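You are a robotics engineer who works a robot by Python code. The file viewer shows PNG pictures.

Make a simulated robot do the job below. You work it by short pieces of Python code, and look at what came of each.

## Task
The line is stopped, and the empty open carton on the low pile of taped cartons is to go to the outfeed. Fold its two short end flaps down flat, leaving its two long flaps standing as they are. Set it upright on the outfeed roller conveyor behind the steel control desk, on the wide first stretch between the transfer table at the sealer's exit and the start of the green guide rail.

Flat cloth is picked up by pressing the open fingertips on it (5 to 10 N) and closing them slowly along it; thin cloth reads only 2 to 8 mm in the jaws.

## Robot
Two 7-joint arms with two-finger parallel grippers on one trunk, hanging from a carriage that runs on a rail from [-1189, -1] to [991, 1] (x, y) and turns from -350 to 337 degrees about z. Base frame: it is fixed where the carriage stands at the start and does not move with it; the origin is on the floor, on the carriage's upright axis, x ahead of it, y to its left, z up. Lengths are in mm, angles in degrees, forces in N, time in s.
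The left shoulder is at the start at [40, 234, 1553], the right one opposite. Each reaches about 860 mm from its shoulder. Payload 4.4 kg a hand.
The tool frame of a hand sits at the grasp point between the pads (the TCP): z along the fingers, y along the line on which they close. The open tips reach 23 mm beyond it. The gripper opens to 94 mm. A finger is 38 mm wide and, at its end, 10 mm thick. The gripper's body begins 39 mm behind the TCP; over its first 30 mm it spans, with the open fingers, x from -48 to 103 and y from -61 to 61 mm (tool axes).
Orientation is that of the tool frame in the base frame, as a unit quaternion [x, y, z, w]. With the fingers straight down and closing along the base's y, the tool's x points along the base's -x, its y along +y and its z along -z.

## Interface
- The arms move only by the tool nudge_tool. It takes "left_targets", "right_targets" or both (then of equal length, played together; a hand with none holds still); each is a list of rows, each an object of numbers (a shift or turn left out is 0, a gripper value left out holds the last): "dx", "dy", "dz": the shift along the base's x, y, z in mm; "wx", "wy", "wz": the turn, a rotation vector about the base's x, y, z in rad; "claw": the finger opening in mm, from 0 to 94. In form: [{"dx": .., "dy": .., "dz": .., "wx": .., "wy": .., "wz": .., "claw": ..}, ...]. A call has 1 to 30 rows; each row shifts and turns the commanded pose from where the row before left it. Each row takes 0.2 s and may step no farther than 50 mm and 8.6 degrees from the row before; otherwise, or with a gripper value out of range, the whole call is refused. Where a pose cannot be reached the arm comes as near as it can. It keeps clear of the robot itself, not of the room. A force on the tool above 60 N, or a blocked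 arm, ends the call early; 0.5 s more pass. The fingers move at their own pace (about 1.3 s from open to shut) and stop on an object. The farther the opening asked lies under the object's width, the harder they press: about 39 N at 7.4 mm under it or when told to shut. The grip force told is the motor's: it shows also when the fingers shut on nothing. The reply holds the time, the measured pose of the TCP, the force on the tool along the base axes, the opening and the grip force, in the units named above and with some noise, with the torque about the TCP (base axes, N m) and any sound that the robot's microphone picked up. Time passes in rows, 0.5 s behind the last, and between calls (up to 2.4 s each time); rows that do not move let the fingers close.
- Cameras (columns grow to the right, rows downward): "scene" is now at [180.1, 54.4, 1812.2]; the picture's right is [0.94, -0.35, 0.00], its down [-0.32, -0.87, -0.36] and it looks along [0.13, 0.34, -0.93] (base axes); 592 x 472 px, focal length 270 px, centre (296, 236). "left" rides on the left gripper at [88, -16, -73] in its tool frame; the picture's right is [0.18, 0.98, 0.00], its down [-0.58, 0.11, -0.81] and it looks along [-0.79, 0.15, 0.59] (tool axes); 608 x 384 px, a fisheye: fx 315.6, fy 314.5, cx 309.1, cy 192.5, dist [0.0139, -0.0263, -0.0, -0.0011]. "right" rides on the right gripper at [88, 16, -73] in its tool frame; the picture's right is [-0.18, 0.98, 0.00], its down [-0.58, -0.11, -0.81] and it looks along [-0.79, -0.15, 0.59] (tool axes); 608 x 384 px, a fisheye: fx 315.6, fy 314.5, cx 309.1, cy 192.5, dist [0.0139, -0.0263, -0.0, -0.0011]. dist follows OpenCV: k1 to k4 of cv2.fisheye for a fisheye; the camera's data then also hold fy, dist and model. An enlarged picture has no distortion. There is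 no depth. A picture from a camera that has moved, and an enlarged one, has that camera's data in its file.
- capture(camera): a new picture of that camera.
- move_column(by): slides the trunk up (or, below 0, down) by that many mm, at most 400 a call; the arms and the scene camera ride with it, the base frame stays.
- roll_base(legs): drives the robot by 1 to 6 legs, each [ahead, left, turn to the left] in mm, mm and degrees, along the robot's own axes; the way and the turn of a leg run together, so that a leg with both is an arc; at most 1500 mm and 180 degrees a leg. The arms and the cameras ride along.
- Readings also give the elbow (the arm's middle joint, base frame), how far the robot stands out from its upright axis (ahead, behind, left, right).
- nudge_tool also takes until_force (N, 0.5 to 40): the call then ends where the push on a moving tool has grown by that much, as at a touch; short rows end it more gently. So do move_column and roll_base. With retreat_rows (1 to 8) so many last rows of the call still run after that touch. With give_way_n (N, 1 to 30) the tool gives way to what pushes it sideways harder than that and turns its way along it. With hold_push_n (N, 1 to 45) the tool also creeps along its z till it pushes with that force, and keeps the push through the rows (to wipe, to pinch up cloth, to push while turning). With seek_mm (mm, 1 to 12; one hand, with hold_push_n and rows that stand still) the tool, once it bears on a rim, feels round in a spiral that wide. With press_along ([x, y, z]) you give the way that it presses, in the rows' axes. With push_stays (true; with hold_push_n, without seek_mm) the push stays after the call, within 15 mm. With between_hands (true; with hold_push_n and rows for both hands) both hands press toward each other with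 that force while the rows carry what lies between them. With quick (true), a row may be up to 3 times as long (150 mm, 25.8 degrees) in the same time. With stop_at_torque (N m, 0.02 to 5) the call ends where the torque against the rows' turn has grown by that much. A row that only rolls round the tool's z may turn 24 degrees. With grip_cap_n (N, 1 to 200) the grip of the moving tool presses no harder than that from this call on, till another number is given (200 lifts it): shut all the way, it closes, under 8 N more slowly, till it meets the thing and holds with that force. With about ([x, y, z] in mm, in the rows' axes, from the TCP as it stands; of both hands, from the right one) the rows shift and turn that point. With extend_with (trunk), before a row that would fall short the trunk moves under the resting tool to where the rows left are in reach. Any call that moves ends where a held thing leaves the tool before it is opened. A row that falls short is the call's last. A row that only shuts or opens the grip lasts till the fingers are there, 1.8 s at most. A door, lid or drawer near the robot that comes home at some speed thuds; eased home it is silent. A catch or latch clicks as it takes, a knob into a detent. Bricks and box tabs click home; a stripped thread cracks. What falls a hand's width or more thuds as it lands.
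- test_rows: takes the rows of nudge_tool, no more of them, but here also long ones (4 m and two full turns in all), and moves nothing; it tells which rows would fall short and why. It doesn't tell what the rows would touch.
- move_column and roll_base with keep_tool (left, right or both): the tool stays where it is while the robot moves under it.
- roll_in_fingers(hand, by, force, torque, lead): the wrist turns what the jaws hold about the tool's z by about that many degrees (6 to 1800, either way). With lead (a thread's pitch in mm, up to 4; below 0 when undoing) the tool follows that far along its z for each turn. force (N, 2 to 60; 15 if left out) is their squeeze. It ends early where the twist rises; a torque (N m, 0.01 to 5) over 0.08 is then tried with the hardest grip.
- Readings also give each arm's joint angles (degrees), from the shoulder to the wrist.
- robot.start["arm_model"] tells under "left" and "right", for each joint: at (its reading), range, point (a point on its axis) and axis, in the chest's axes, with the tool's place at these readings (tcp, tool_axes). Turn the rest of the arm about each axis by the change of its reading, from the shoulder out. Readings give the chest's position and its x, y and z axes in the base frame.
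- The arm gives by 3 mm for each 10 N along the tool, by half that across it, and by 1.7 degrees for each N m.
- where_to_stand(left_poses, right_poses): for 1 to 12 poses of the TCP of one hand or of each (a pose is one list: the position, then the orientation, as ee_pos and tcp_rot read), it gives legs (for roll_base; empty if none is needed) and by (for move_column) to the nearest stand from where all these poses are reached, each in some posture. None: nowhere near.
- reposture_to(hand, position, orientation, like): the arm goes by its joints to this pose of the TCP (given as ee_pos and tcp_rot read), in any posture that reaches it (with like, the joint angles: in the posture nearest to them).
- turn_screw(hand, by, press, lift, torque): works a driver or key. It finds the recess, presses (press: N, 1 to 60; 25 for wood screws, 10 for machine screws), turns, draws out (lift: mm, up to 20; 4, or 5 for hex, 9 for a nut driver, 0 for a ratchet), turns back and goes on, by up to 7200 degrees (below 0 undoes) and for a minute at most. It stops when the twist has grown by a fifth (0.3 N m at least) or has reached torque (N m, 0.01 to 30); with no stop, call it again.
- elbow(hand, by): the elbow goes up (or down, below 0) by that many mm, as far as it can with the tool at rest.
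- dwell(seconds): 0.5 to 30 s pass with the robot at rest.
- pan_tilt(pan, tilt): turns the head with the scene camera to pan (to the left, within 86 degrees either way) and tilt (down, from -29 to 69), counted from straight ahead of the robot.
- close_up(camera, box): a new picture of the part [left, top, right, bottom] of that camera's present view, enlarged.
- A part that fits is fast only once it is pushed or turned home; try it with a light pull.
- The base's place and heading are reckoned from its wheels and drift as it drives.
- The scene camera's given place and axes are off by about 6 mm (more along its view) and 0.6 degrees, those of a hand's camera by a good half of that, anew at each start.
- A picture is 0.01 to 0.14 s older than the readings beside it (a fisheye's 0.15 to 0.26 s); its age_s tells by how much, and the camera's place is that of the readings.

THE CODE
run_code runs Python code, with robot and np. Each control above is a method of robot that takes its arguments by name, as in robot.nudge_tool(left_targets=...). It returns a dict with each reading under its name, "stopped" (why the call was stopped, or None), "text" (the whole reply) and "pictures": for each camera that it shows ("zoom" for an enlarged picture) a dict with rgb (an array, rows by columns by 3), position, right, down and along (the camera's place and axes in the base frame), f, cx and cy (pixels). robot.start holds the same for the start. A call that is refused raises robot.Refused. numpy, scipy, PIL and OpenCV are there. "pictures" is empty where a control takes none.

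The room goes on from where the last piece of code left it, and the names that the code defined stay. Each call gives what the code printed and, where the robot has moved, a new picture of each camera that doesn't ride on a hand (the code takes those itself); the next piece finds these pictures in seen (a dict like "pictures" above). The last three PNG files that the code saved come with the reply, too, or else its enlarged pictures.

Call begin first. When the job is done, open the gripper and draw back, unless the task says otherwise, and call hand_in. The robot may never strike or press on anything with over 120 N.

Request:
begin()

```text
The code runs in /workdir/runs/start0.
clock: 0.0
left_ee_pos: [486.4, 141.2, 995.3]
left_tcp_rot: [0.001, 1.0, 0.0, 0.0]
left_wrist_force: [0.0, 0.1, 0.4]
left_moment: [-0.02, 0.01, 0.02]
left_gripper_width: 94.0
left_grasp_force: 0.1
left_joint angles: [15.5, -3.8, -10.5, 71.9, -0.8, -87.8, 11.1]
left_elbow: [168.6, 203.2, 1200.8]
right_ee_pos: [566.9, -278.3, 1100.1]
right_tcp_rot: [0.0, 1.0, 0.0, 0.0]
right_wrist_force: [-1.0, 0.0, -0.4]
right_moment: [-0.02, -0.03, -0.02]
right_gripper_width: 93.9
right_grasp_force: 0.1
right_joint angles: [36.3, 27.7, -40.5, 72.4, 42.0, -88.9, 24.1]
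right_elbow: [259.0, -390.7, 1290.1]
trunk travel left (down, up): [-690.0, 80.0]
robot x, y, heading: [0.2, -0.9, 0.1]
stands out: [617.0, 94.0, 295.0, 473.0]
chest position: [0.1, -0.0, 1553.3]
chest axes: [[1.0, 0.0, 0.0], [0.0, 1.0, 0.0], [0.0, 0.0, 1.0]]
head pan, tilt: [69.7, 68.8]
at 0 s; pictures: scene
```

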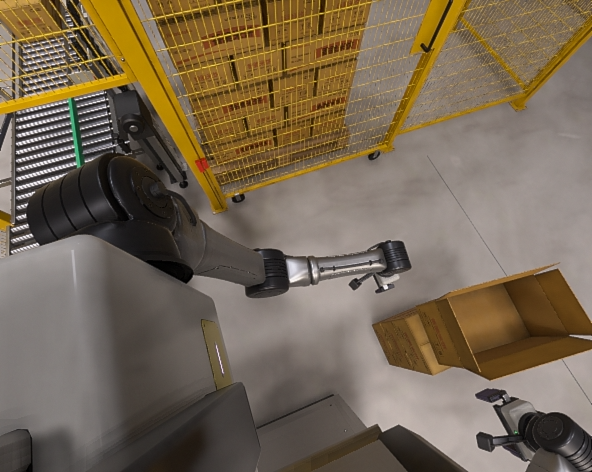

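```python
import json
from PIL import Image
print(robot.start.keys())
print(robot.start['arm_model'])
pics={}
def sv(p,name,scale=1):
    im=Image.fromarray(p['rgb'])
    if scale!=1: im=im.resize((int(im.width*scale),int(im.height*scale)),Image.LANCZOS)
    im.save(name+'.png'); pics[name]=p
def cam(p):
    return {k:(np.round(v,3).tolist() if k!='rgb' and not isinstance(v,str) else (v if k!='rgb' else v.shape)) for k,v in p.items()}
for i,(pa,ti) in enumerate([(0,55),(-60,45),(-86,40)]):
    r=robot.pan_tilt(pan=pa,tilt=ti)
    p=r['pictures']['scene'] if r['pictures'] else robot.capture(camera='scene')['pictures']['scene']
    sv(p,f'a{i}',2); print(cam(p))
print(r['text'])
```

```text
dict_keys(['stopped', 'text', 'clock', 'left_ee_pos', 'left_tcp_rot', 'left_wrist_force', 'left_moment', 'left_gripper_width', 'left_grasp_force', 'left_joint angles', 'left_elbow', 'right_ee_pos', 'right_tcp_rot', 'right_wrist_force', 'right_moment', 'right_gripper_width', 'right_grasp_force', 'right_joint angles', 'right_elbow', 'trunk travel left (down, up)', 'robot x, y, heading', 'stands out', 'chest position', 'chest axes', 'head pan, tilt', 'pictures', 'arm_model'])
{'left': {'at': [15.49, -3.78, -10.46, 71.91, -0.8, -87.83, 11.12], 'range': [[-66.0, 170.0], [-23.0, 147.0], [-147.0, 147.0], [2.0, 144.0], [-164.0, 164.0], [-115.0, 115.0], [-172.0, 172.0]], 'point': [[40.0, 161.4, 0.0], [40.0, 234.3, 0.0], [69.9, 226.9, -108.0], [169.3, 204.0, -351.5], [270.2, 183.7, -386.7], [487.2, 141.0, -395.1], [487.2, 141.0, -450.1]], 'axis': [[0.0, -1.0, 0.0], [0.9637, 0.0, 0.2671], [-0.2665, 0.066, 0.9616], [-0.1923, -0.9812, 0.014], [-0.9805, 0.1927, 0.038], [-0.1929, -0.9812, 0.0001], [0.0001, 0.0, 1.0]], 'slides': [False, False, False, False, False, False, False], 'tcp': [487.2, 141.0,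 -557.1], 'tool_axes': [[-1.0, 0.0, 0.0001], [0.0, 1.0, 0.0], [-0.0001, 0.0, -1.0]]}, 'right': {'at': [36.28, 27.7, -40.54, 72.41, 42.0, -88.9, 24.09], 'range': [[-66.0, 170.0], [-23.0, 147.0], [-147.0, 147.0], [2.0, 144.0], [-164.0, 164.0], [-115.0, 115.0], [-172.0, 172.0]], 'point': [[40.0, -161.4, 0.0], [40.0, -234.4, 0.0], [98.9, -286.6, -80.2], [261.0, -390.4, -260.8], [364.2, -367.2, -286.1], [566.2, -276.9, -290.3], [566.2, -276.9, -345.3]], 'axis': [[0.0, -1.0, 0.0], [-0.8061, 0.0, -0.5918], [0.524, -0.4648, -0.7137], [0.315, -0.6729, 0.6694], [0.9127, 0.4081, -0.0192], [0.4082, -0.9129, 0.0005], [0.0002, -0.0004, -1.0]], 'slides': [False, False, False, False, False, False, False], 'tcp': [566.2, -276.9, -452.3], 'tool_axes': [[-1.0, -0.0001, -0.0002], [-0.0001, 1.0, -0.0004], [0.0002, -0.0004, -1.0]]}}
{'position': [235.5, 0.1, 1828.4], 'right': [0.001, -1.0, 0.0], 'down': [-0.818, -0.001, -0.575], 'along': [0.575, 0.001, -0.818], 'f': 270.0, 'cx': 296.0, 'cy': 236.0, 'age_s': 0.023, 'rgb': (472, 592, 3)}
{'position': [202.7, -74.0, 1842.4], 'right': [-0.866, -0.5, 0.0], 'down': [-0.354, 0.612, -0.707], 'along': [0.354, -0.612, -0.707], 'f': 270.0, 'cx': 296.0, 'cy': 236.0, 'age_s': 0.018, 'rgb': (472, 592, 3)}
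{'position': [166.2, -89.2, 1849.9], 'right': [-0.998, -0.07, 0.0], 'down': [-0.045, 0.643, -0.765], 'along': [0.054, -0.763, -0.644], 'f': 270.0, 'cx': 296.0, 'cy': 236.0, 'age_s': 0.048, 'rgb': (472, 592, 3)}
clock: 4.8
left_ee_pos: [486.4, 141.2, 995.3]
left_tcp_rot: [0.001, 1.0, 0.0, 0.0]
left_wrist_force: [-1.0, -0.3, -0.8]
left_moment: [-0.01, 0.02, 0.03]
left_gripper_width: 94.0
left_grasp_force: 0.0
left_joint angles: [15.5, -3.8, -10.5, 71.9, -0.8, -87.8, 11.1]
left_elbow: [168.6, 203.2, 1200.8]
right_ee_pos: [566.9, -278.3, 1100.1]
right_tcp_rot: [0.0, 1.0, 0.0, 0.0]
right_wrist_force: [-0.6, 0.3, 0.6]
right_moment: [-0.02, -0.05, 0.01]
right_gripper_width: 93.9
right_grasp_force: 0.0
right_joint angles: [36.3, 27.7, -40.5, 72.4, 42.0, -88.9, 24.1]
right_elbow: [259.0, -390.7, 1290.1]
trunk travel left (down, up): [-690.0, 80.0]
robot x, y, heading: [0.2, -0.9, 0.1]
stands out: [617.0, 94.0, 295.0, 473.0]
chest position: [0.1, -0.0, 1553.3]
chest axes: [[1.0, 0.0, 0.0], [0.0, 1.0, 0.0], [0.0, 0.0, 1.0]]
head pan, tilt: [-86.0, 40.1]
at 5 s; pictures: scene, a0.png, a1.png, a2.png
```

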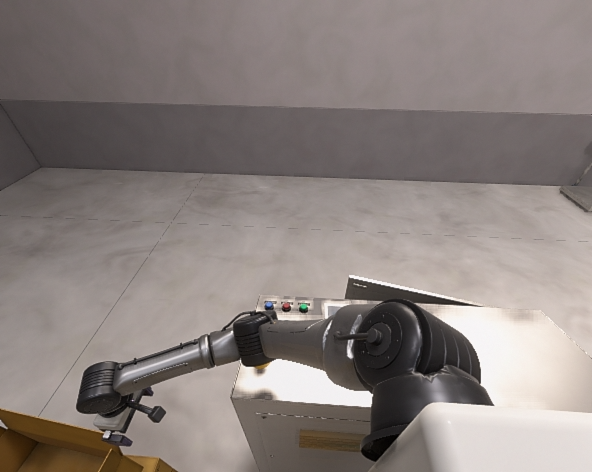

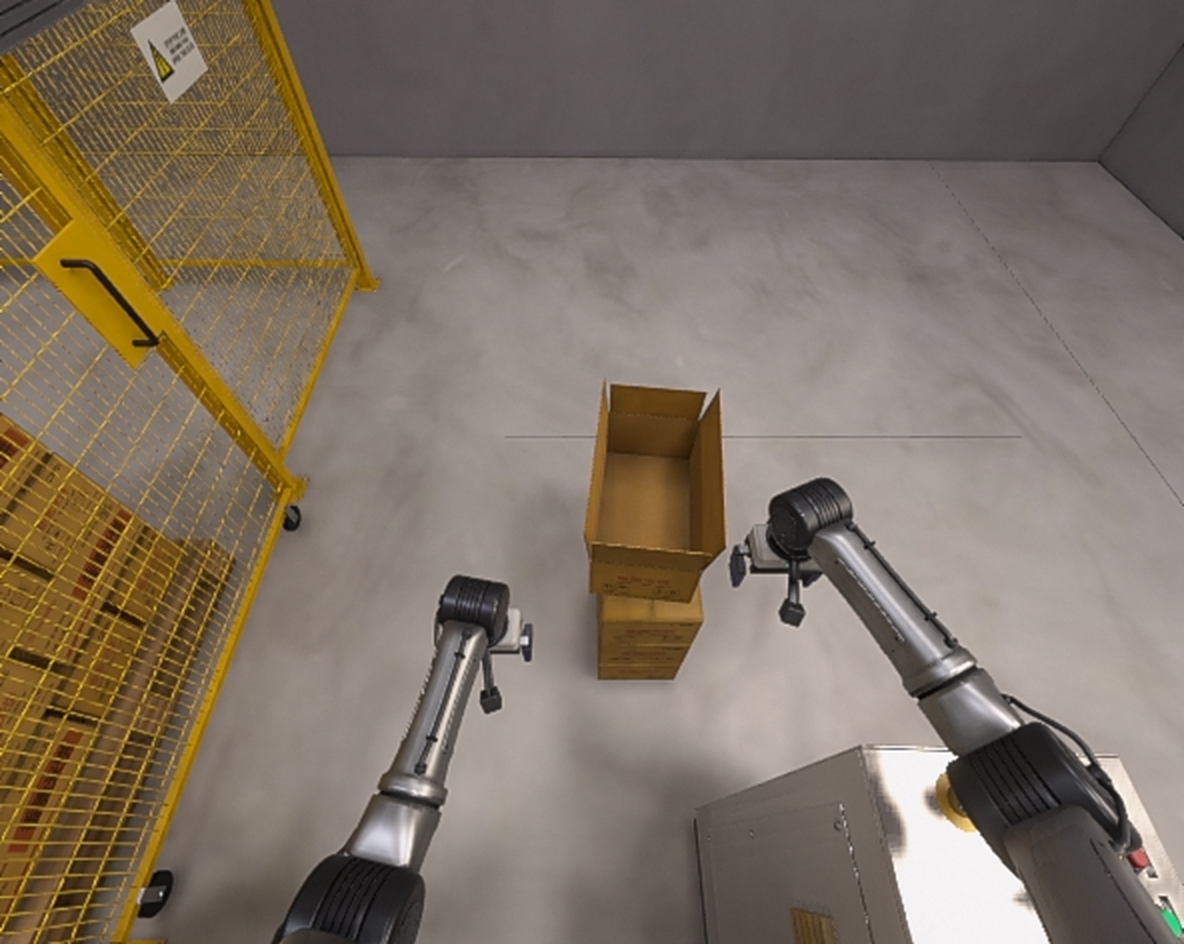

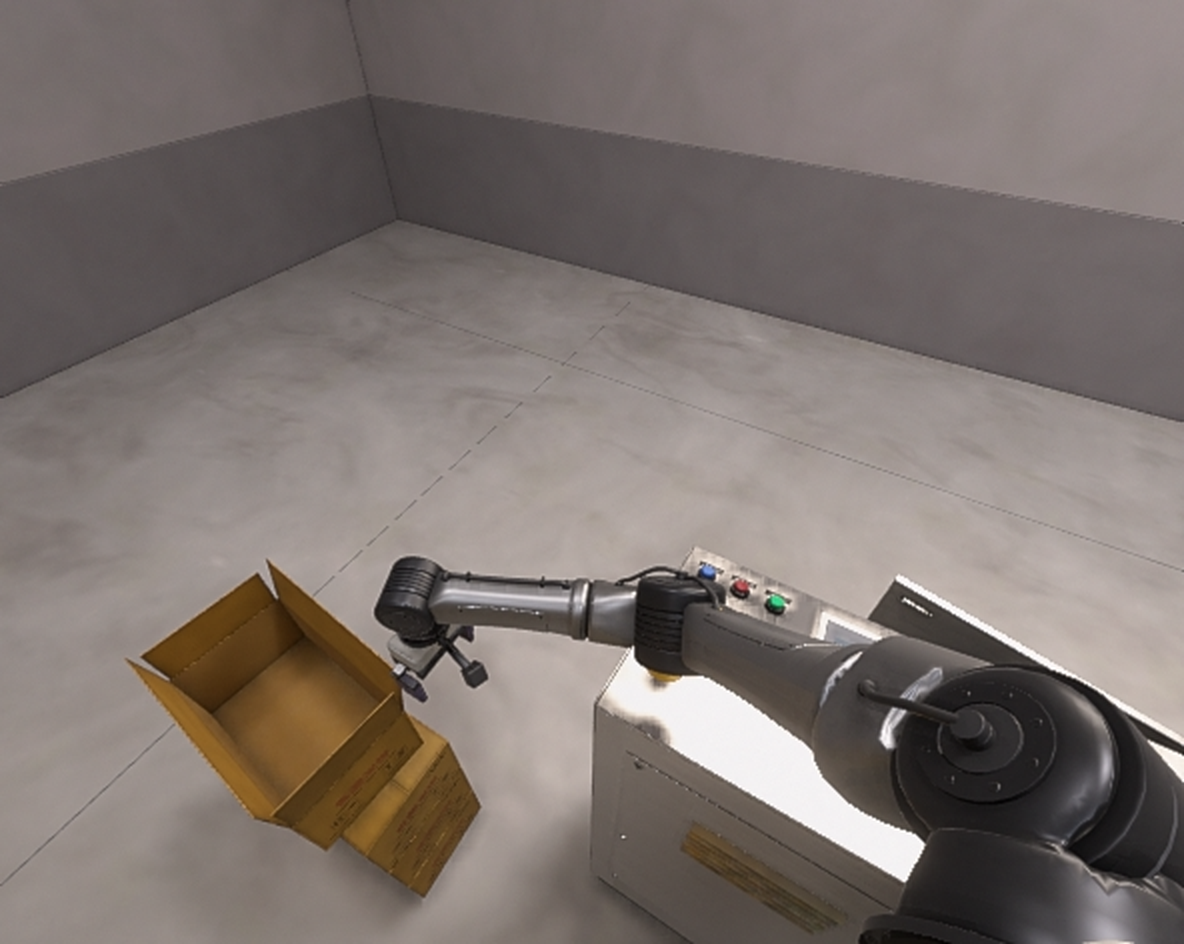

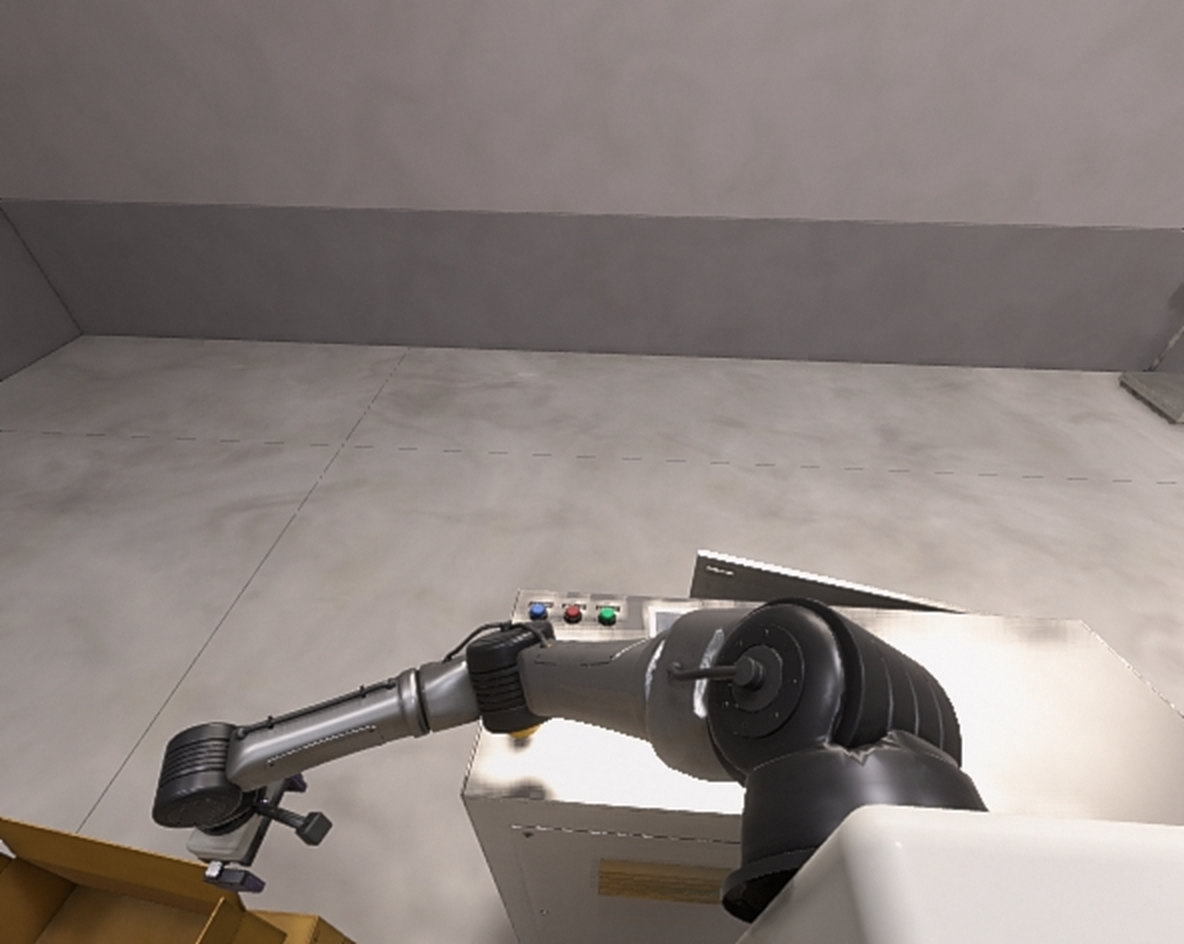

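```python
def look(pa,ti,name,scale=2):
    r=robot.pan_tilt(pan=pa,tilt=ti)
    p=r['pictures']['scene'] if r['pictures'] else robot.capture(camera='scene')['pictures']['scene']
    sv(p,name,scale); print(name,cam(p)); return p
def zoom(c,box,name):
    r=robot.close_up(camera=c,box=box)
    p=r['pictures']['zoom']; sv(p,name); print(name,cam(p)); return p
look(86,35,'a3')
look(86,5,'a4')
look(0,55,'a5')
import os; os.remove('a5.png')
zoom('scene',[250,170,410,350],'z0')
```

```text
a3 {'position': [166.6, 92.6, 1857.8], 'right': [0.998, -0.071, 0.0], 'down': [-0.041, -0.574, -0.818], 'along': [0.058, 0.816, -0.575], 'f': 270.0, 'cx': 296.0, 'cy': 236.0, 'age_s': 0.039, 'rgb': (472, 592, 3)}
a4 {'position': [166.9, 97.4, 1909.0], 'right': [0.998, -0.071, 0.0], 'down': [-0.006, -0.088, -0.996], 'along': [0.071, 0.994, -0.088], 'f': 270.0, 'cx': 296.0, 'cy': 236.0, 'age_s': 0.019, 'rgb': (472, 592, 3)}
a5 {'position': [235.3, -0.1, 1828.2], 'right': [-0.002, -1.0, 0.0], 'down': [-0.82, 0.001, -0.572], 'along': [0.572, -0.001, -0.82], 'f': 270.0, 'cx': 296.0, 'cy': 236.0, 'age_s': 0.047, 'rgb': (472, 592, 3)}
z0 {'position': [235.3, -0.1, 1828.2], 'right': [-0.002, -1.0, 0.0], 'down': [-0.82, 0.001, -0.572], 'along': [0.572, -0.001, -0.82], 'f': 707.9, 'cx': 206.8, 'cy': 173.1, 'age_s': 0.047, 'rgb': (472, 592, 3)}
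at 11 s; pictures: scene, a3.png, a4.png, z0.png
```

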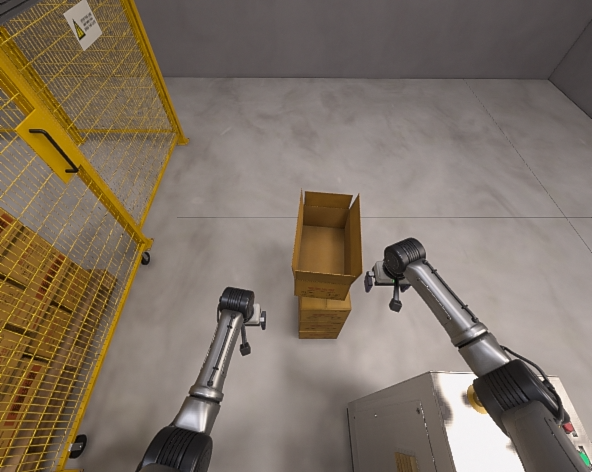

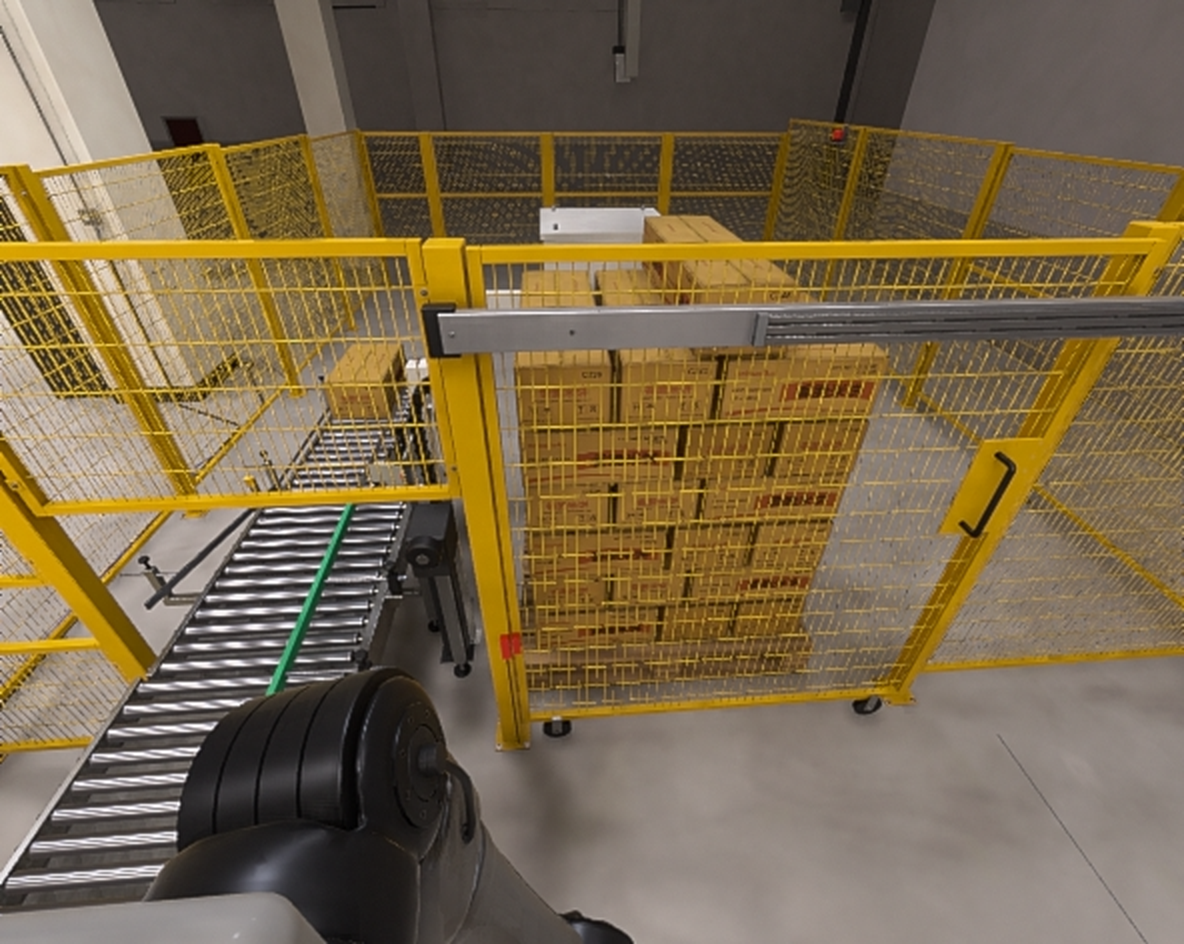

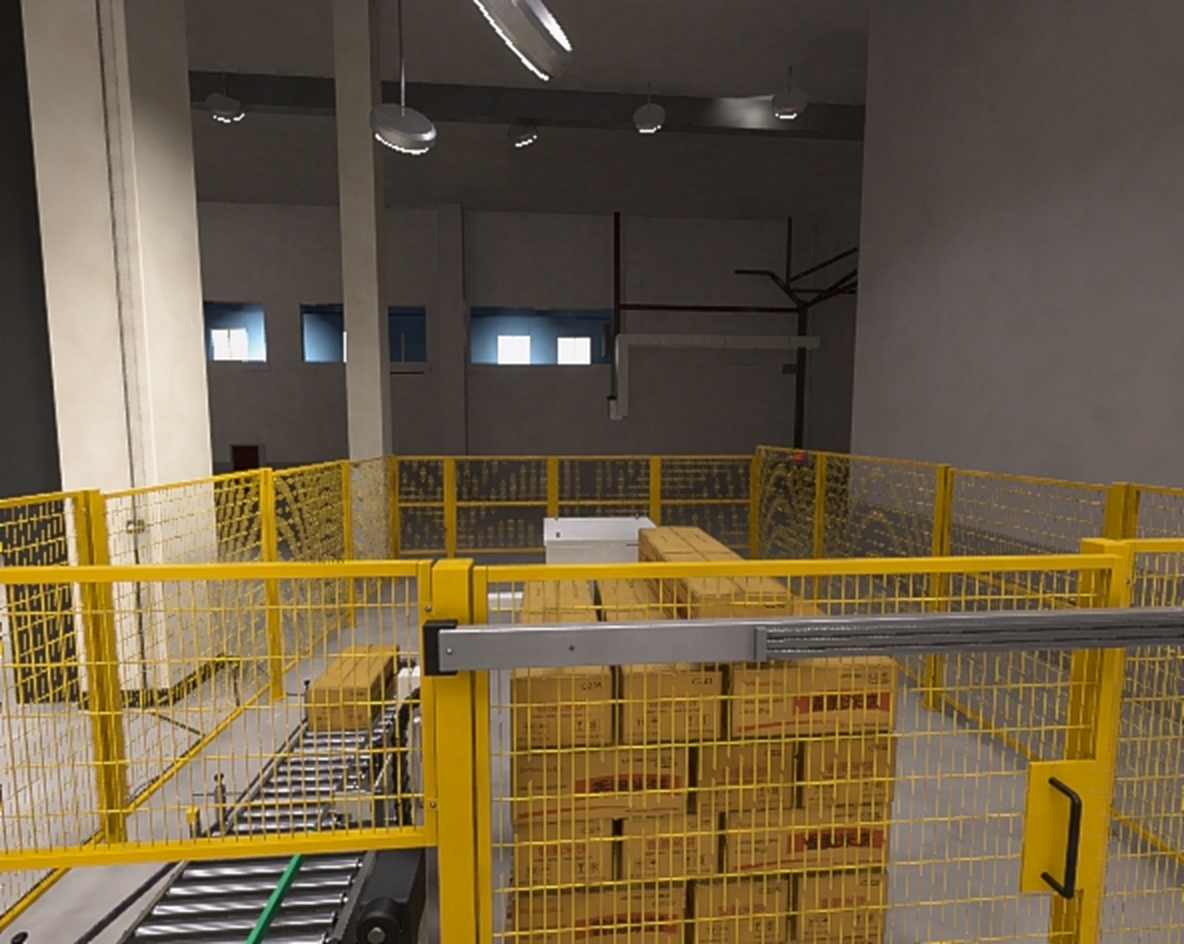

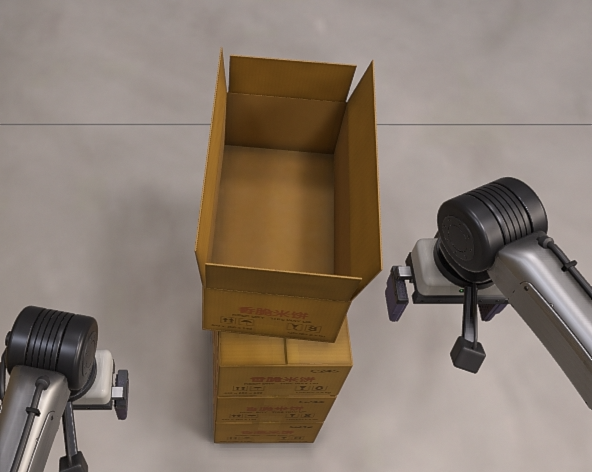

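```python
import cv2
from scipy.spatial.transform import Rotation as R
def ray(p,u,v):
    if p.get('model') and 'dist' in p and 'fish' in str(p.get('model')):
        K=np.array([[p['f'],0,p['cx']],[0,p['fy'],p['cy']],[0,0,1.]])
        x,y=cv2.fisheye.undistortPoints(np.array([[[u,v]]],float),K,np.array(p['dist'],float))[0,0]
    else:
        x,y=(u-p['cx'])/p['f'],(v-p['cy'])/p['f']
    d=np.array(p['right'])*x+np.array(p['down'])*y+np.array(p['along'])
    return np.array(p['position'],float),d/np.linalg.norm(d)
def proj(p,P):
    P=np.atleast_2d(P).astype(float)-np.array(p['position'])
    c=np.stack([P@np.array(p['right']),P@np.array(p['down']),P@np.array(p['along'])],1)
    if p.get('model') and 'dist' in p and 'fish' in str(p.get('model')):
        r=np.hypot(c[:,0],c[:,1]); th=np.arctan2(r,c[:,2]); k=p['dist']
        td=th*(1+k[0]*th**2+k[1]*th**4+k[2]*th**6+k[3]*th**8)
        s=td/np.maximum(r,1e-9)
        return np.stack([p['f']*c[:,0]*s+p['cx'],p['fy']*c[:,1]*s+p['cy']],1)
    return np.stack([p['f']*c[:,0]/c[:,2]+p['cx'],p['f']*c[:,1]/c[:,2]+p['cy']],1)
def atz(p,u,v,z):
    o,d=ray(p,u,v); return o+d*(z-o[2])/d[2]
def tri(obs):
    A=np.zeros((3,3));b=np.zeros(3)
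    rs=[ray(*o) for o in obs]
    for o,d in rs:
        M=np.eye(3)-np.outer(d,d);A+=M;b+=M@o
    X=np.linalg.solve(A,b)
    return np.round(X,1),[round(float(np.linalg.norm(np.cross(X-o,d))),1) for o,d in rs]
def cap(c,name,scale=2):
    r=robot.capture(camera=c); p=r['pictures'][c]; sv(p,name,scale); print(name,cam(p)); return p
cap('left','l0');cap('right','r0')
```

```text
l0 {'position': [399.3, 124.7, 1068.1], 'right': [-0.185, 0.983, -0.001], 'down': [0.582, 0.11, 0.806], 'along': [0.792, 0.149, -0.592], 'f': 315.6, 'cx': 309.1, 'cy': 192.5, 'fy': 314.5, 'dist': [0.014, -0.026, -0.0, -0.001], 'model': 'fisheye', 'age_s': 0.182, 'rgb': (384, 608, 3)}
r0 {'position': [479.0, -260.4, 1174.1], 'right': [0.182, 0.983, -0.001], 'down': [0.581, -0.107, 0.807], 'along': [0.793, -0.147, -0.591], 'f': 315.6, 'cx': 309.1, 'cy': 192.5, 'fy': 314.5, 'dist': [0.014, -0.026, -0.0, -0.001], 'model': 'fisheye', 'age_s': 0.228, 'rgb': (384, 608, 3)}
at 11 s; pictures: l0.png, r0.png
```

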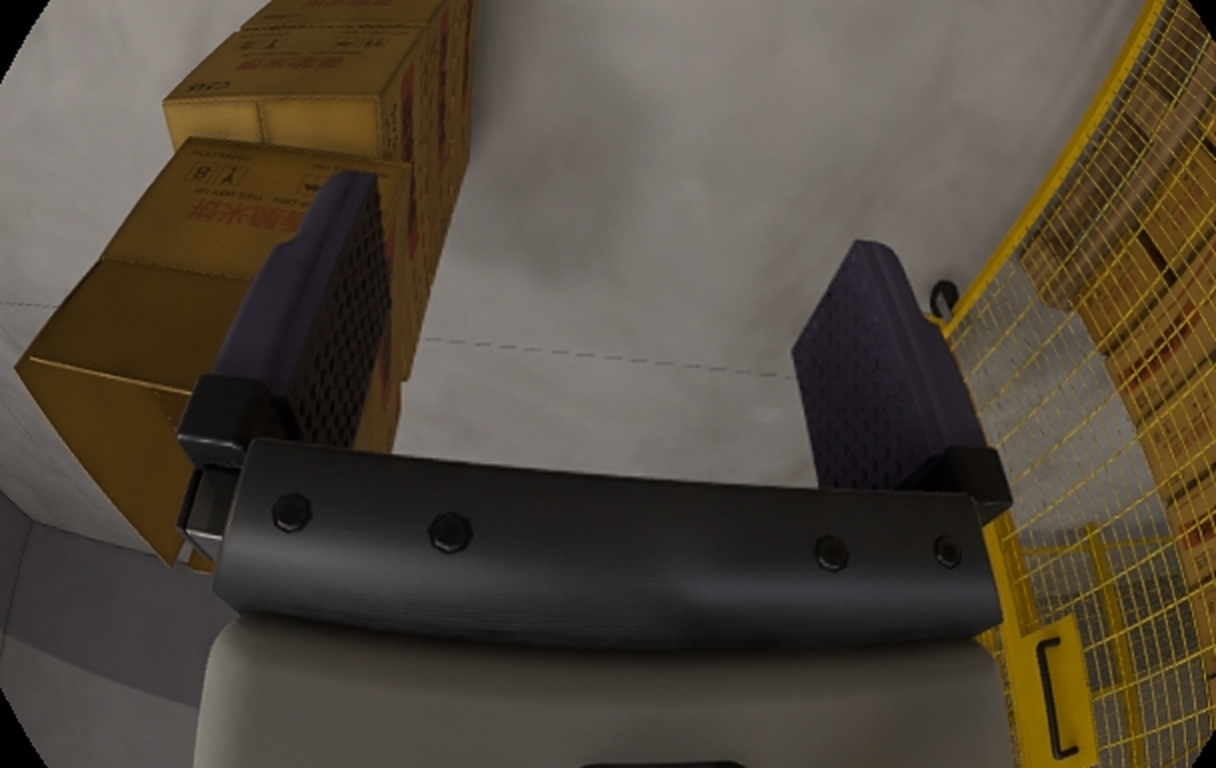

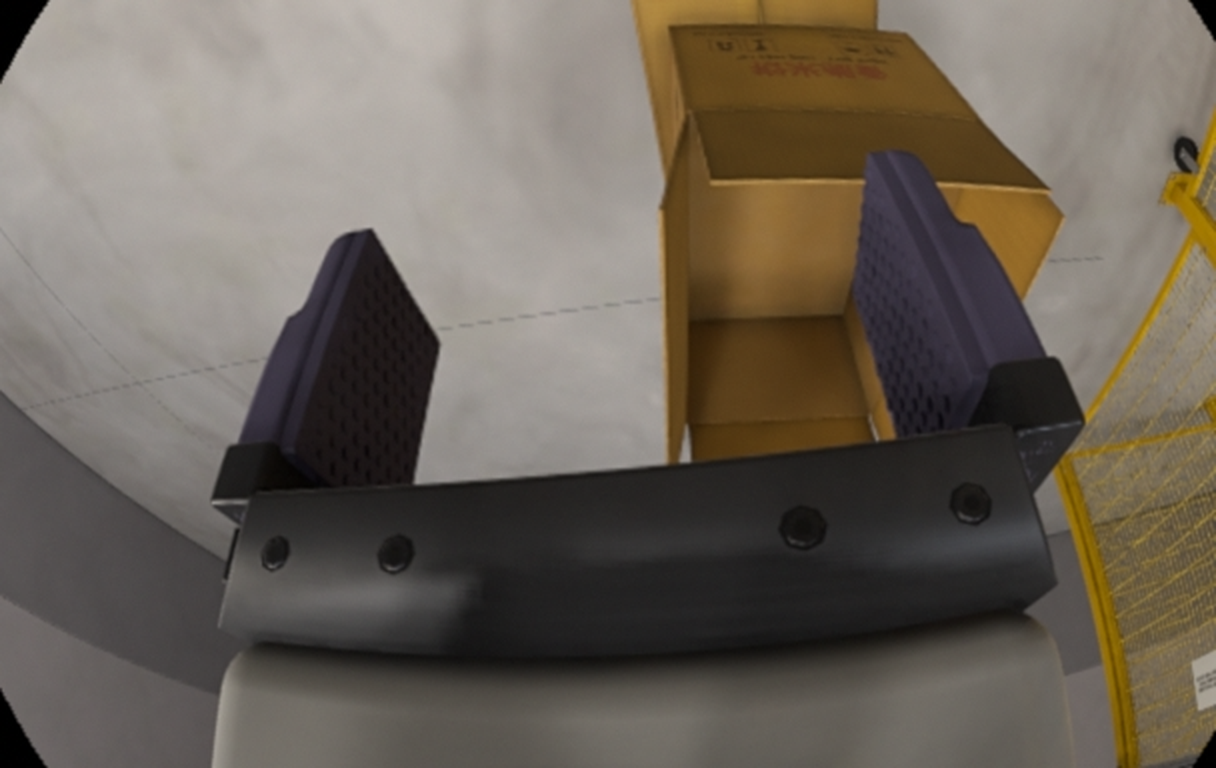

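```python
z0,l0,r0=pics['z0'],pics['l0'],pics['r0']
def h(p,u,v): return (p,u/2-0.25,v/2-0.25)
T={
'nbR':[(z0,335,342),h(r0,670,27),h(l0,190,137)],
'nbL':[(z0,203,329),h(r0,906,33),h(l0,408,165)],
'ncR':[(z0,351,300),h(r0,691,111),h(l0,102,259)],
'ncL':[(z0,204,288),h(r0,975,122)],
'nfR':[(z0,362,279),h(r0,711,182),h(l0,31,359)],
'nfL':[(z0,206,264),h(r0,1049,190)],
'RLn':[(z0,382,269),h(r0,662,208),h(l0,17,369)],
'LLn':[(z0,195,251),h(r0,1063,215)],
'fcR':[(z0,347,101),h(r0,690,424)],
'fcL':[(z0,227,92),h(r0,868,417)],
'RLf':[(z0,372,61),h(l0,172,565)],
'fbR':[(z0,334,153),h(r0,690,320)],
'fbL':[(z0,224,145),h(r0,843,315)],
'pileR':[(z0,353,366),h(l0,164,100)],
'pileL':[(z0,218,363),h(l0,380,97)],
}
for k,v in T.items(): print(k,*tri(v))
print(atz(z0,214,442,0),atz(z0,314,442,0))
```

```text
nbR [ 723.1 -247.3  574. ] [10.6, 10.0, 3.1]
nbL [749.   -5.2 572.2] [12.9, 9.2, 7.0]
ncR [ 724.1 -245.   752.3] [9.4, 9.0, 3.0]
ncL [768.6   4.4 714.6] [2.4, 2.4]
nfR [ 706.7 -240.5  869.4] [8.7, 8.4, 3.7]
nfL [743.3   1.4 849.1] [3.5, 3.5]
RLn [ 722.7 -272.   869.5] [8.3, 9.0, 3.7]
LLn [763.7  18.5 853.7] [3.5, 3.5]
fcR [1193.8 -293.5  716.6] [2.9, 2.9]
fcL [1217.   -46.5  720.8] [4.0, 4.0]
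RLf [1148.6 -310.   875.2] [4.9, 4.9]
fbR [1184.5 -285.8  543.4] [3.4, 3.4]
fbL [1222.7  -42.3  528.7] [1.5, 1.5]
pileR [ 676.7 -264.8  584.3] [2.9, 2.9]
pileL [673.1 -25.5 596.3] [8.9, 8.9]
[695.07356847 -18.80635759   0.        ] [ 694.70015976 -267.74549994    0.        ]
at 11 s; pictures: none, as the robot has not moved
```

```python
a0,a1,a2,a3=pics['a0'],pics['a1'],pics['a2'],pics['a3']
print('desk floor',atz(*h(a0,697,812),0),atz(*h(a1,592,876),0))
for z in (800,850,900,950,1000,1050):
    print(z,atz(*h(a0,863,745),z).round(),atz(*h(a1,596,702),z).round(),atz(*h(a2,464,793),z).round(), atz(*h(a2,519,591),z).round(), atz(*h(a2,1082,621),z).round(), atz(*h(a2,700,552),z).round())
print('fence',atz(*h(a3,515,745),0),atz(*h(a3,905,700),0),atz(*h(a0,290,490),0),atz(*h(a0,365,288),0))
for z in (400,500,600,700):
    print(z,atz(*h(a3,272,692),z).round(),atz(*h(a3,350,507),z).round(),atz(*h(a3,5,885),z).round(),atz(*h(a3,360,660),z).round())
```

```text
desk floor [ 329.30893303 -299.68652672    0.        ] [ 337.64115314 -304.65158366    0.        ]
800 [ 386. -465.  800.] [ 408. -442.  800.] [ 419. -438.  800.] [ 398. -881.  800.] [-894. -887.  800.] [  -44. -1036.   800.]
850 [ 379. -442.  850.] [ 398. -424.  850.] [ 407. -422.  850.] [ 387. -843.  850.] [-844. -849.  850.] [ -34. -991.  850.]
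900 [ 372. -419.  900.] [ 388. -407.  900.] [ 395. -405.  900.] [ 376. -806.  900.] [-793. -811.  900.] [ -24. -946.  900.]
950 [ 364. -397.  950.] [ 378. -389.  950.] [ 383. -388.  950.] [ 365. -768.  950.] [-743. -773.  950.] [ -14. -901.  950.]
1000 [ 357. -374. 1000.] [ 368. -371. 1000.] [ 371. -372. 1000.] [ 354. -730. 1000.] [-692. -735. 1000.] [  -4. -856. 1000.]
1050 [ 350. -352. 1050.] [ 358. -354. 1050.] [ 359. -355. 1050.] [ 343. -693. 1050.] [-642. -697. 1050.] [   6. -810. 1050.]
fence [ -31.98725601 1102.30737582    0.        ] [1415.41411725 1169.82945461    0.        ] [1432.08206868 1225.16655515    0.        ] [2746.13459266 1241.26825717    0.        ]
400 [-718. 1097.  400.] [-745. 1978.  400.] [-1119.   646.   400.] [-488. 1192.  400.]
500 [-657. 1028.  500.] [-683. 1849.  500.] [-1031.   608.   500.] [-443. 1116.  500.]
600 [-596.  959.  600.] [-620. 1720.  600.] [-943.  570.  600.] [-398. 1041.  600.]
700 [-536.  890.  700.] [-558. 1590.  700.] [-854.  532.  700.] [-353.  965.  700.]
at 11 s; pictures: none, as the robot has not moved
```

```python
def st(r):
    for k in ['stopped','clock','left_ee_pos','left_tcp_rot','left_wrist_force','left_gripper_width','left_grasp_force','left_joint angles','left_elbow','right_ee_pos','right_tcp_rot','right_wrist_force','right_gripper_width','right_grasp_force','right_joint angles','right_elbow','robot x, y, heading','chest position','stands out','trunk travel left (down, up)']:
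        print(k,r.get(k),end='; ')
    print()
    for k in r:
        if k not in robot.start: print(k,r[k])
r=robot.move_column(by=75); 
r=robot.nudge_tool(left_targets=[{'dz':40,'dy':15}]*4,right_targets=[{'dz':15,'dx':-20,'dy':15}]*4); st(r)
r=robot.roll_base(legs=[[0,0,90]]); print(r['text'])
look(86,50,'b0'); look(86,20,'b1'); look(40,55,'b2')
```

```text
stopped None; clock 13.9; left_ee_pos [488.8, 199.9, 1230.1]; left_tcp_rot [0.001, 1.0, 0.0, 0.0]; left_wrist_force [-0.4, 0.2, -0.7]; left_gripper_width 94.0; left_grasp_force 0.0; left_joint angles [18.1, 4.3, -9.7, 98.1, 7.8, -115.1, 11.3]; left_elbow [186.2, 254.7, 1280.2]; right_ee_pos [485.1, -217.9, 1234.7]; right_tcp_rot [0.0, 1.0, -0.001, 0.001]; right_wrist_force [-0.2, -0.5, 0.4]; right_gripper_width 93.9; right_grasp_force 0.0; right_joint angles [29.3, 30.6, -39.8, 99.5, 41.9, -102.4, 40.0]; right_elbow [223.1, -407.3, 1350.3]; robot x, y, heading [0.2, -0.9, 0.1]; chest position [1.3, 0.5, 1628.2]; stands out [539.0, 94.0, 314.0, 491.0]; trunk travel left (down, up) [-765.0, 5.0]; 
left joints allow a turn about the tool's z of [230.0, -180.0]
right joints allow a turn about the tool's z of [150.0, -230.0]
clock: 18.0
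left_ee_pos: [-199.2, 489.3, 1230.0]
left_tcp_rot: [-0.706, 0.708, 0.0, 0.0]
left_wrist_force: [0.2, 1.1, 1.3]
left_moment: [-0.04, 0.0, 0.0]
left_gripper_width: 94.0
left_grasp_force: 0.0
left_joint angles: [18.1, 4.3, -9.7, 98.1, 7.8, -115.1, 11.3]
left_elbow: [-256.7, 184.4, 1281.8]
right_ee_pos: [218.3, 485.3, 1235.0]
right_tcp_rot: [-0.706, 0.708, -0.001, 0.001]
right_wrist_force: [0.0, 0.8, 0.2]
right_moment: [0.01, 0.01, 0.02]
right_gripper_width: 93.9
right_grasp_force: 0.1
right_joint angles: [29.4, 30.5, -39.8, 99.3, 42.0, -102.4, 39.9]
right_elbow: [405.7, 219.4, 1349.0]
trunk travel left (down, up): [-765.0, 5.0]
robot x, y, heading: [-0.7, -1.7, 89.9]
stands out: [540.0, 94.0, 315.0, 490.0]
chest position: [1.3, 0.7, 1628.2]
chest axes: [[0.004, 1.0, 0.0], [-1.0, 0.004, 0.0], [0.0, 0.0, 1.0]]
head pan, tilt: [-0.1, 55.1]
b0 {'position': [-79.9, 166.1, 1910.3], 'right': [0.075, 0.997, 0.0], 'down': [0.764, -0.058, -0.643], 'along': [-0.641, 0.048, -0.766], 'f': 270.0, 'cx': 296.0, 'cy': 236.0, 'age_s': 0.032, 'rgb': (472, 592, 3)}
b1 {'position': [-97.6, 167.4, 1958.4], 'right': [0.075, 0.997, 0.0], 'down': [0.34, -0.026, -0.94], 'along': [-0.937, 0.071, -0.341], 'f': 270.0, 'cx': 296.0, 'cy': 236.0, 'age_s': 0.045, 'rgb': (472, 592, 3)}
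b2 {'position': [-47.5, 218.1, 1903.4], 'right': [0.77, 0.639, 0.0], 'down': [0.523, -0.631, -0.573], 'along': [-0.366, 0.441, -0.82], 'f': 270.0, 'cx': 296.0, 'cy': 236.0, 'age_s': 0.037, 'rgb': (472, 592, 3)}
at 23 s; pictures: scene, b0.png, b1.png, b2.png
```

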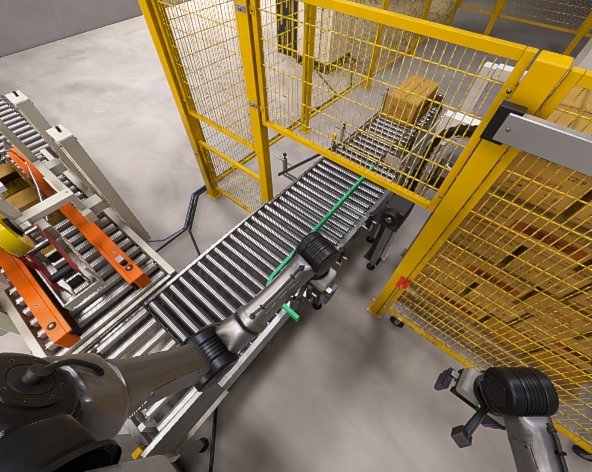

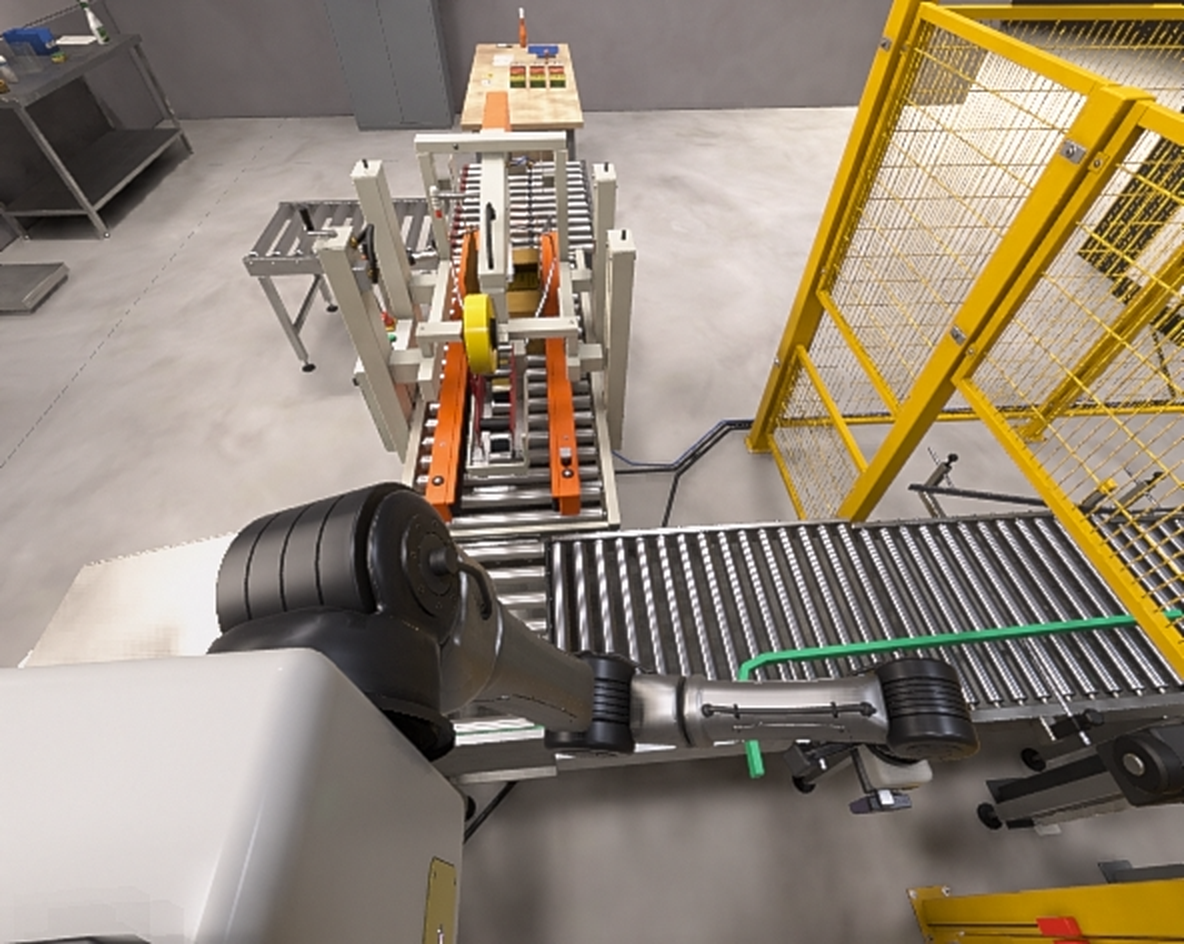

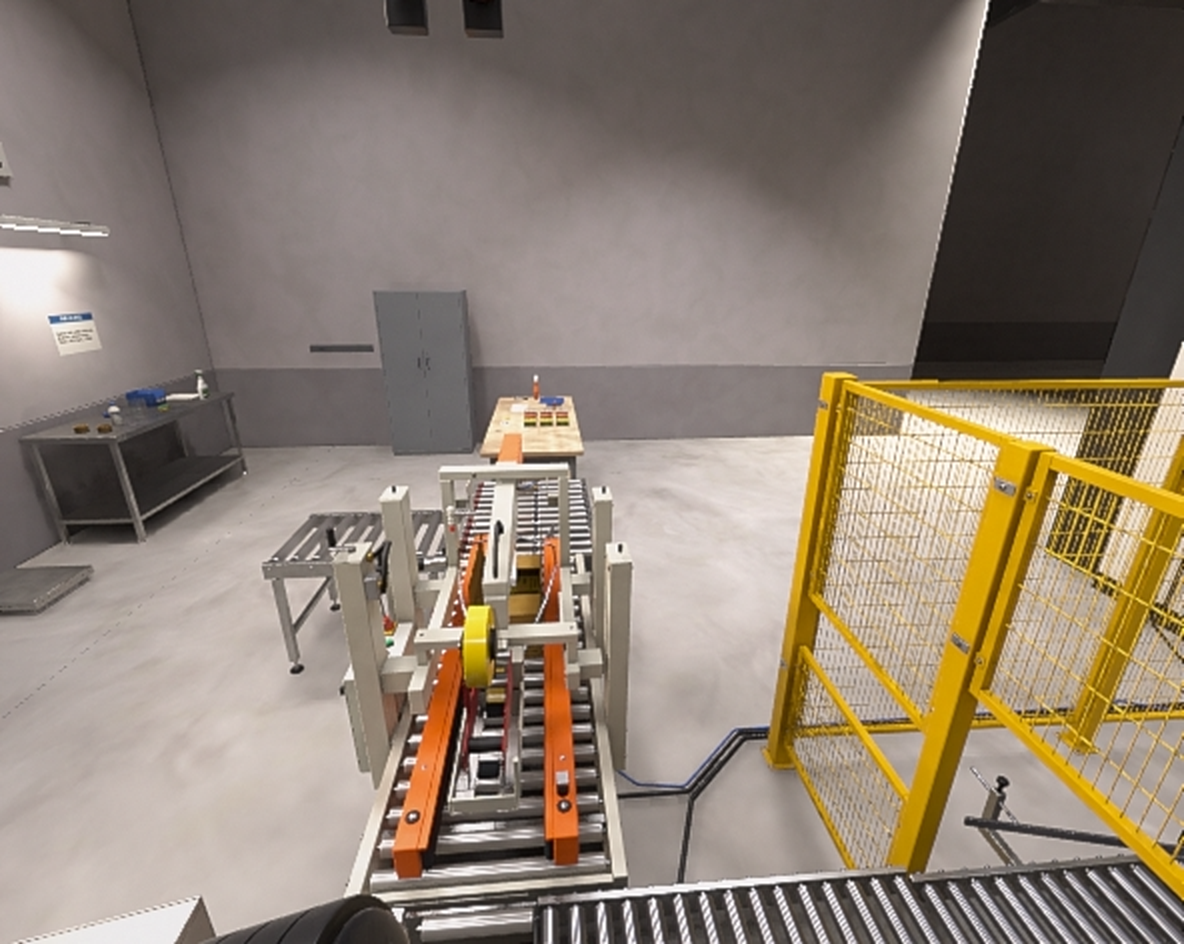

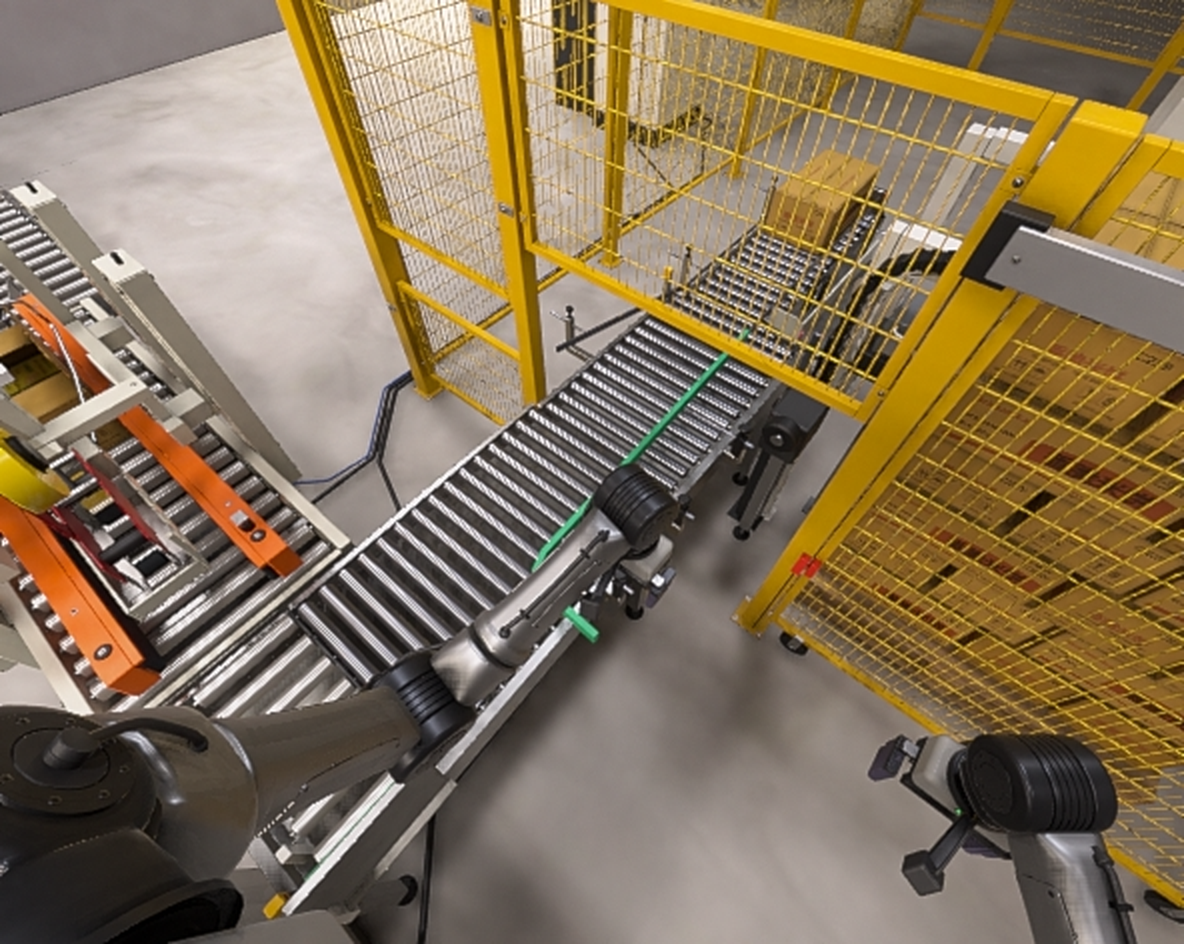

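```python
r=robot.roll_base(legs=[[0,0,60]]); st(r)
look(0,60,'c0')
zoom('scene',[120,130,420,370],'c0z')
look(60,55,'c1')
```

```text
stopped None; clock 26.0; left_ee_pos [-523.8, 67.4, 1229.2]; left_tcp_rot [0.966, -0.258, 0.0, 0.0]; left_wrist_force [-0.1, -0.5, 0.1]; left_gripper_width 94.0; left_grasp_force 0.0; left_joint angles [18.1, 4.3, -9.7, 98.1, 7.8, -115.1, 11.3]; left_elbow [-288.6, -131.6, 1283.2]; right_ee_pos [-314.2, 429.2, 1234.0]; right_tcp_rot [0.966, -0.258, 0.0, 0.0]; right_wrist_force [0.0, 0.1, 0.0]; right_gripper_width 93.9; right_grasp_force 0.0; right_joint angles [29.4, 30.5, -39.8, 99.3, 42.0, -102.4, 39.8]; right_elbow [9.1, 465.7, 1351.9]; robot x, y, heading [1.2, -0.8, 150.1]; chest position [1.3, 0.8, 1628.2]; stands out [540.0, 94.0, 315.0, 491.0]; trunk travel left (down, up) [-765.0, 5.0]; 
c0 {'position': [-199.3, 114.4, 1897.3], 'right': [0.497, 0.868, 0.0], 'down': [0.751, -0.43, -0.502], 'along': [-0.435, 0.249, -0.865], 'f': 270.0, 'cx': 296.0, 'cy': 236.0, 'age_s': 0.037, 'rgb': (472, 592, 3)}
c0z {'position': [-199.3, 114.4, 1897.3], 'right': [0.497, 0.868, 0.0], 'down': [0.751, -0.43, -0.502], 'along': [-0.435, 0.249, -0.865], 'f': 530.9, 'cx': 347.1, 'cy': 208.5, 'age_s': 0.037, 'rgb': (472, 592, 3)}
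c1 {'position': [-204.2, 42.0, 1903.5], 'right': [-0.5, 0.866, 0.0], 'down': [0.709, 0.409, -0.574], 'along': [-0.497, -0.287, -0.819], 'f': 270.0, 'cx': 296.0, 'cy': 236.0, 'age_s': 0.033, 'rgb': (472, 592, 3)}
at 29 s; pictures: scene, c0.png, c0z.png, c1.png
```

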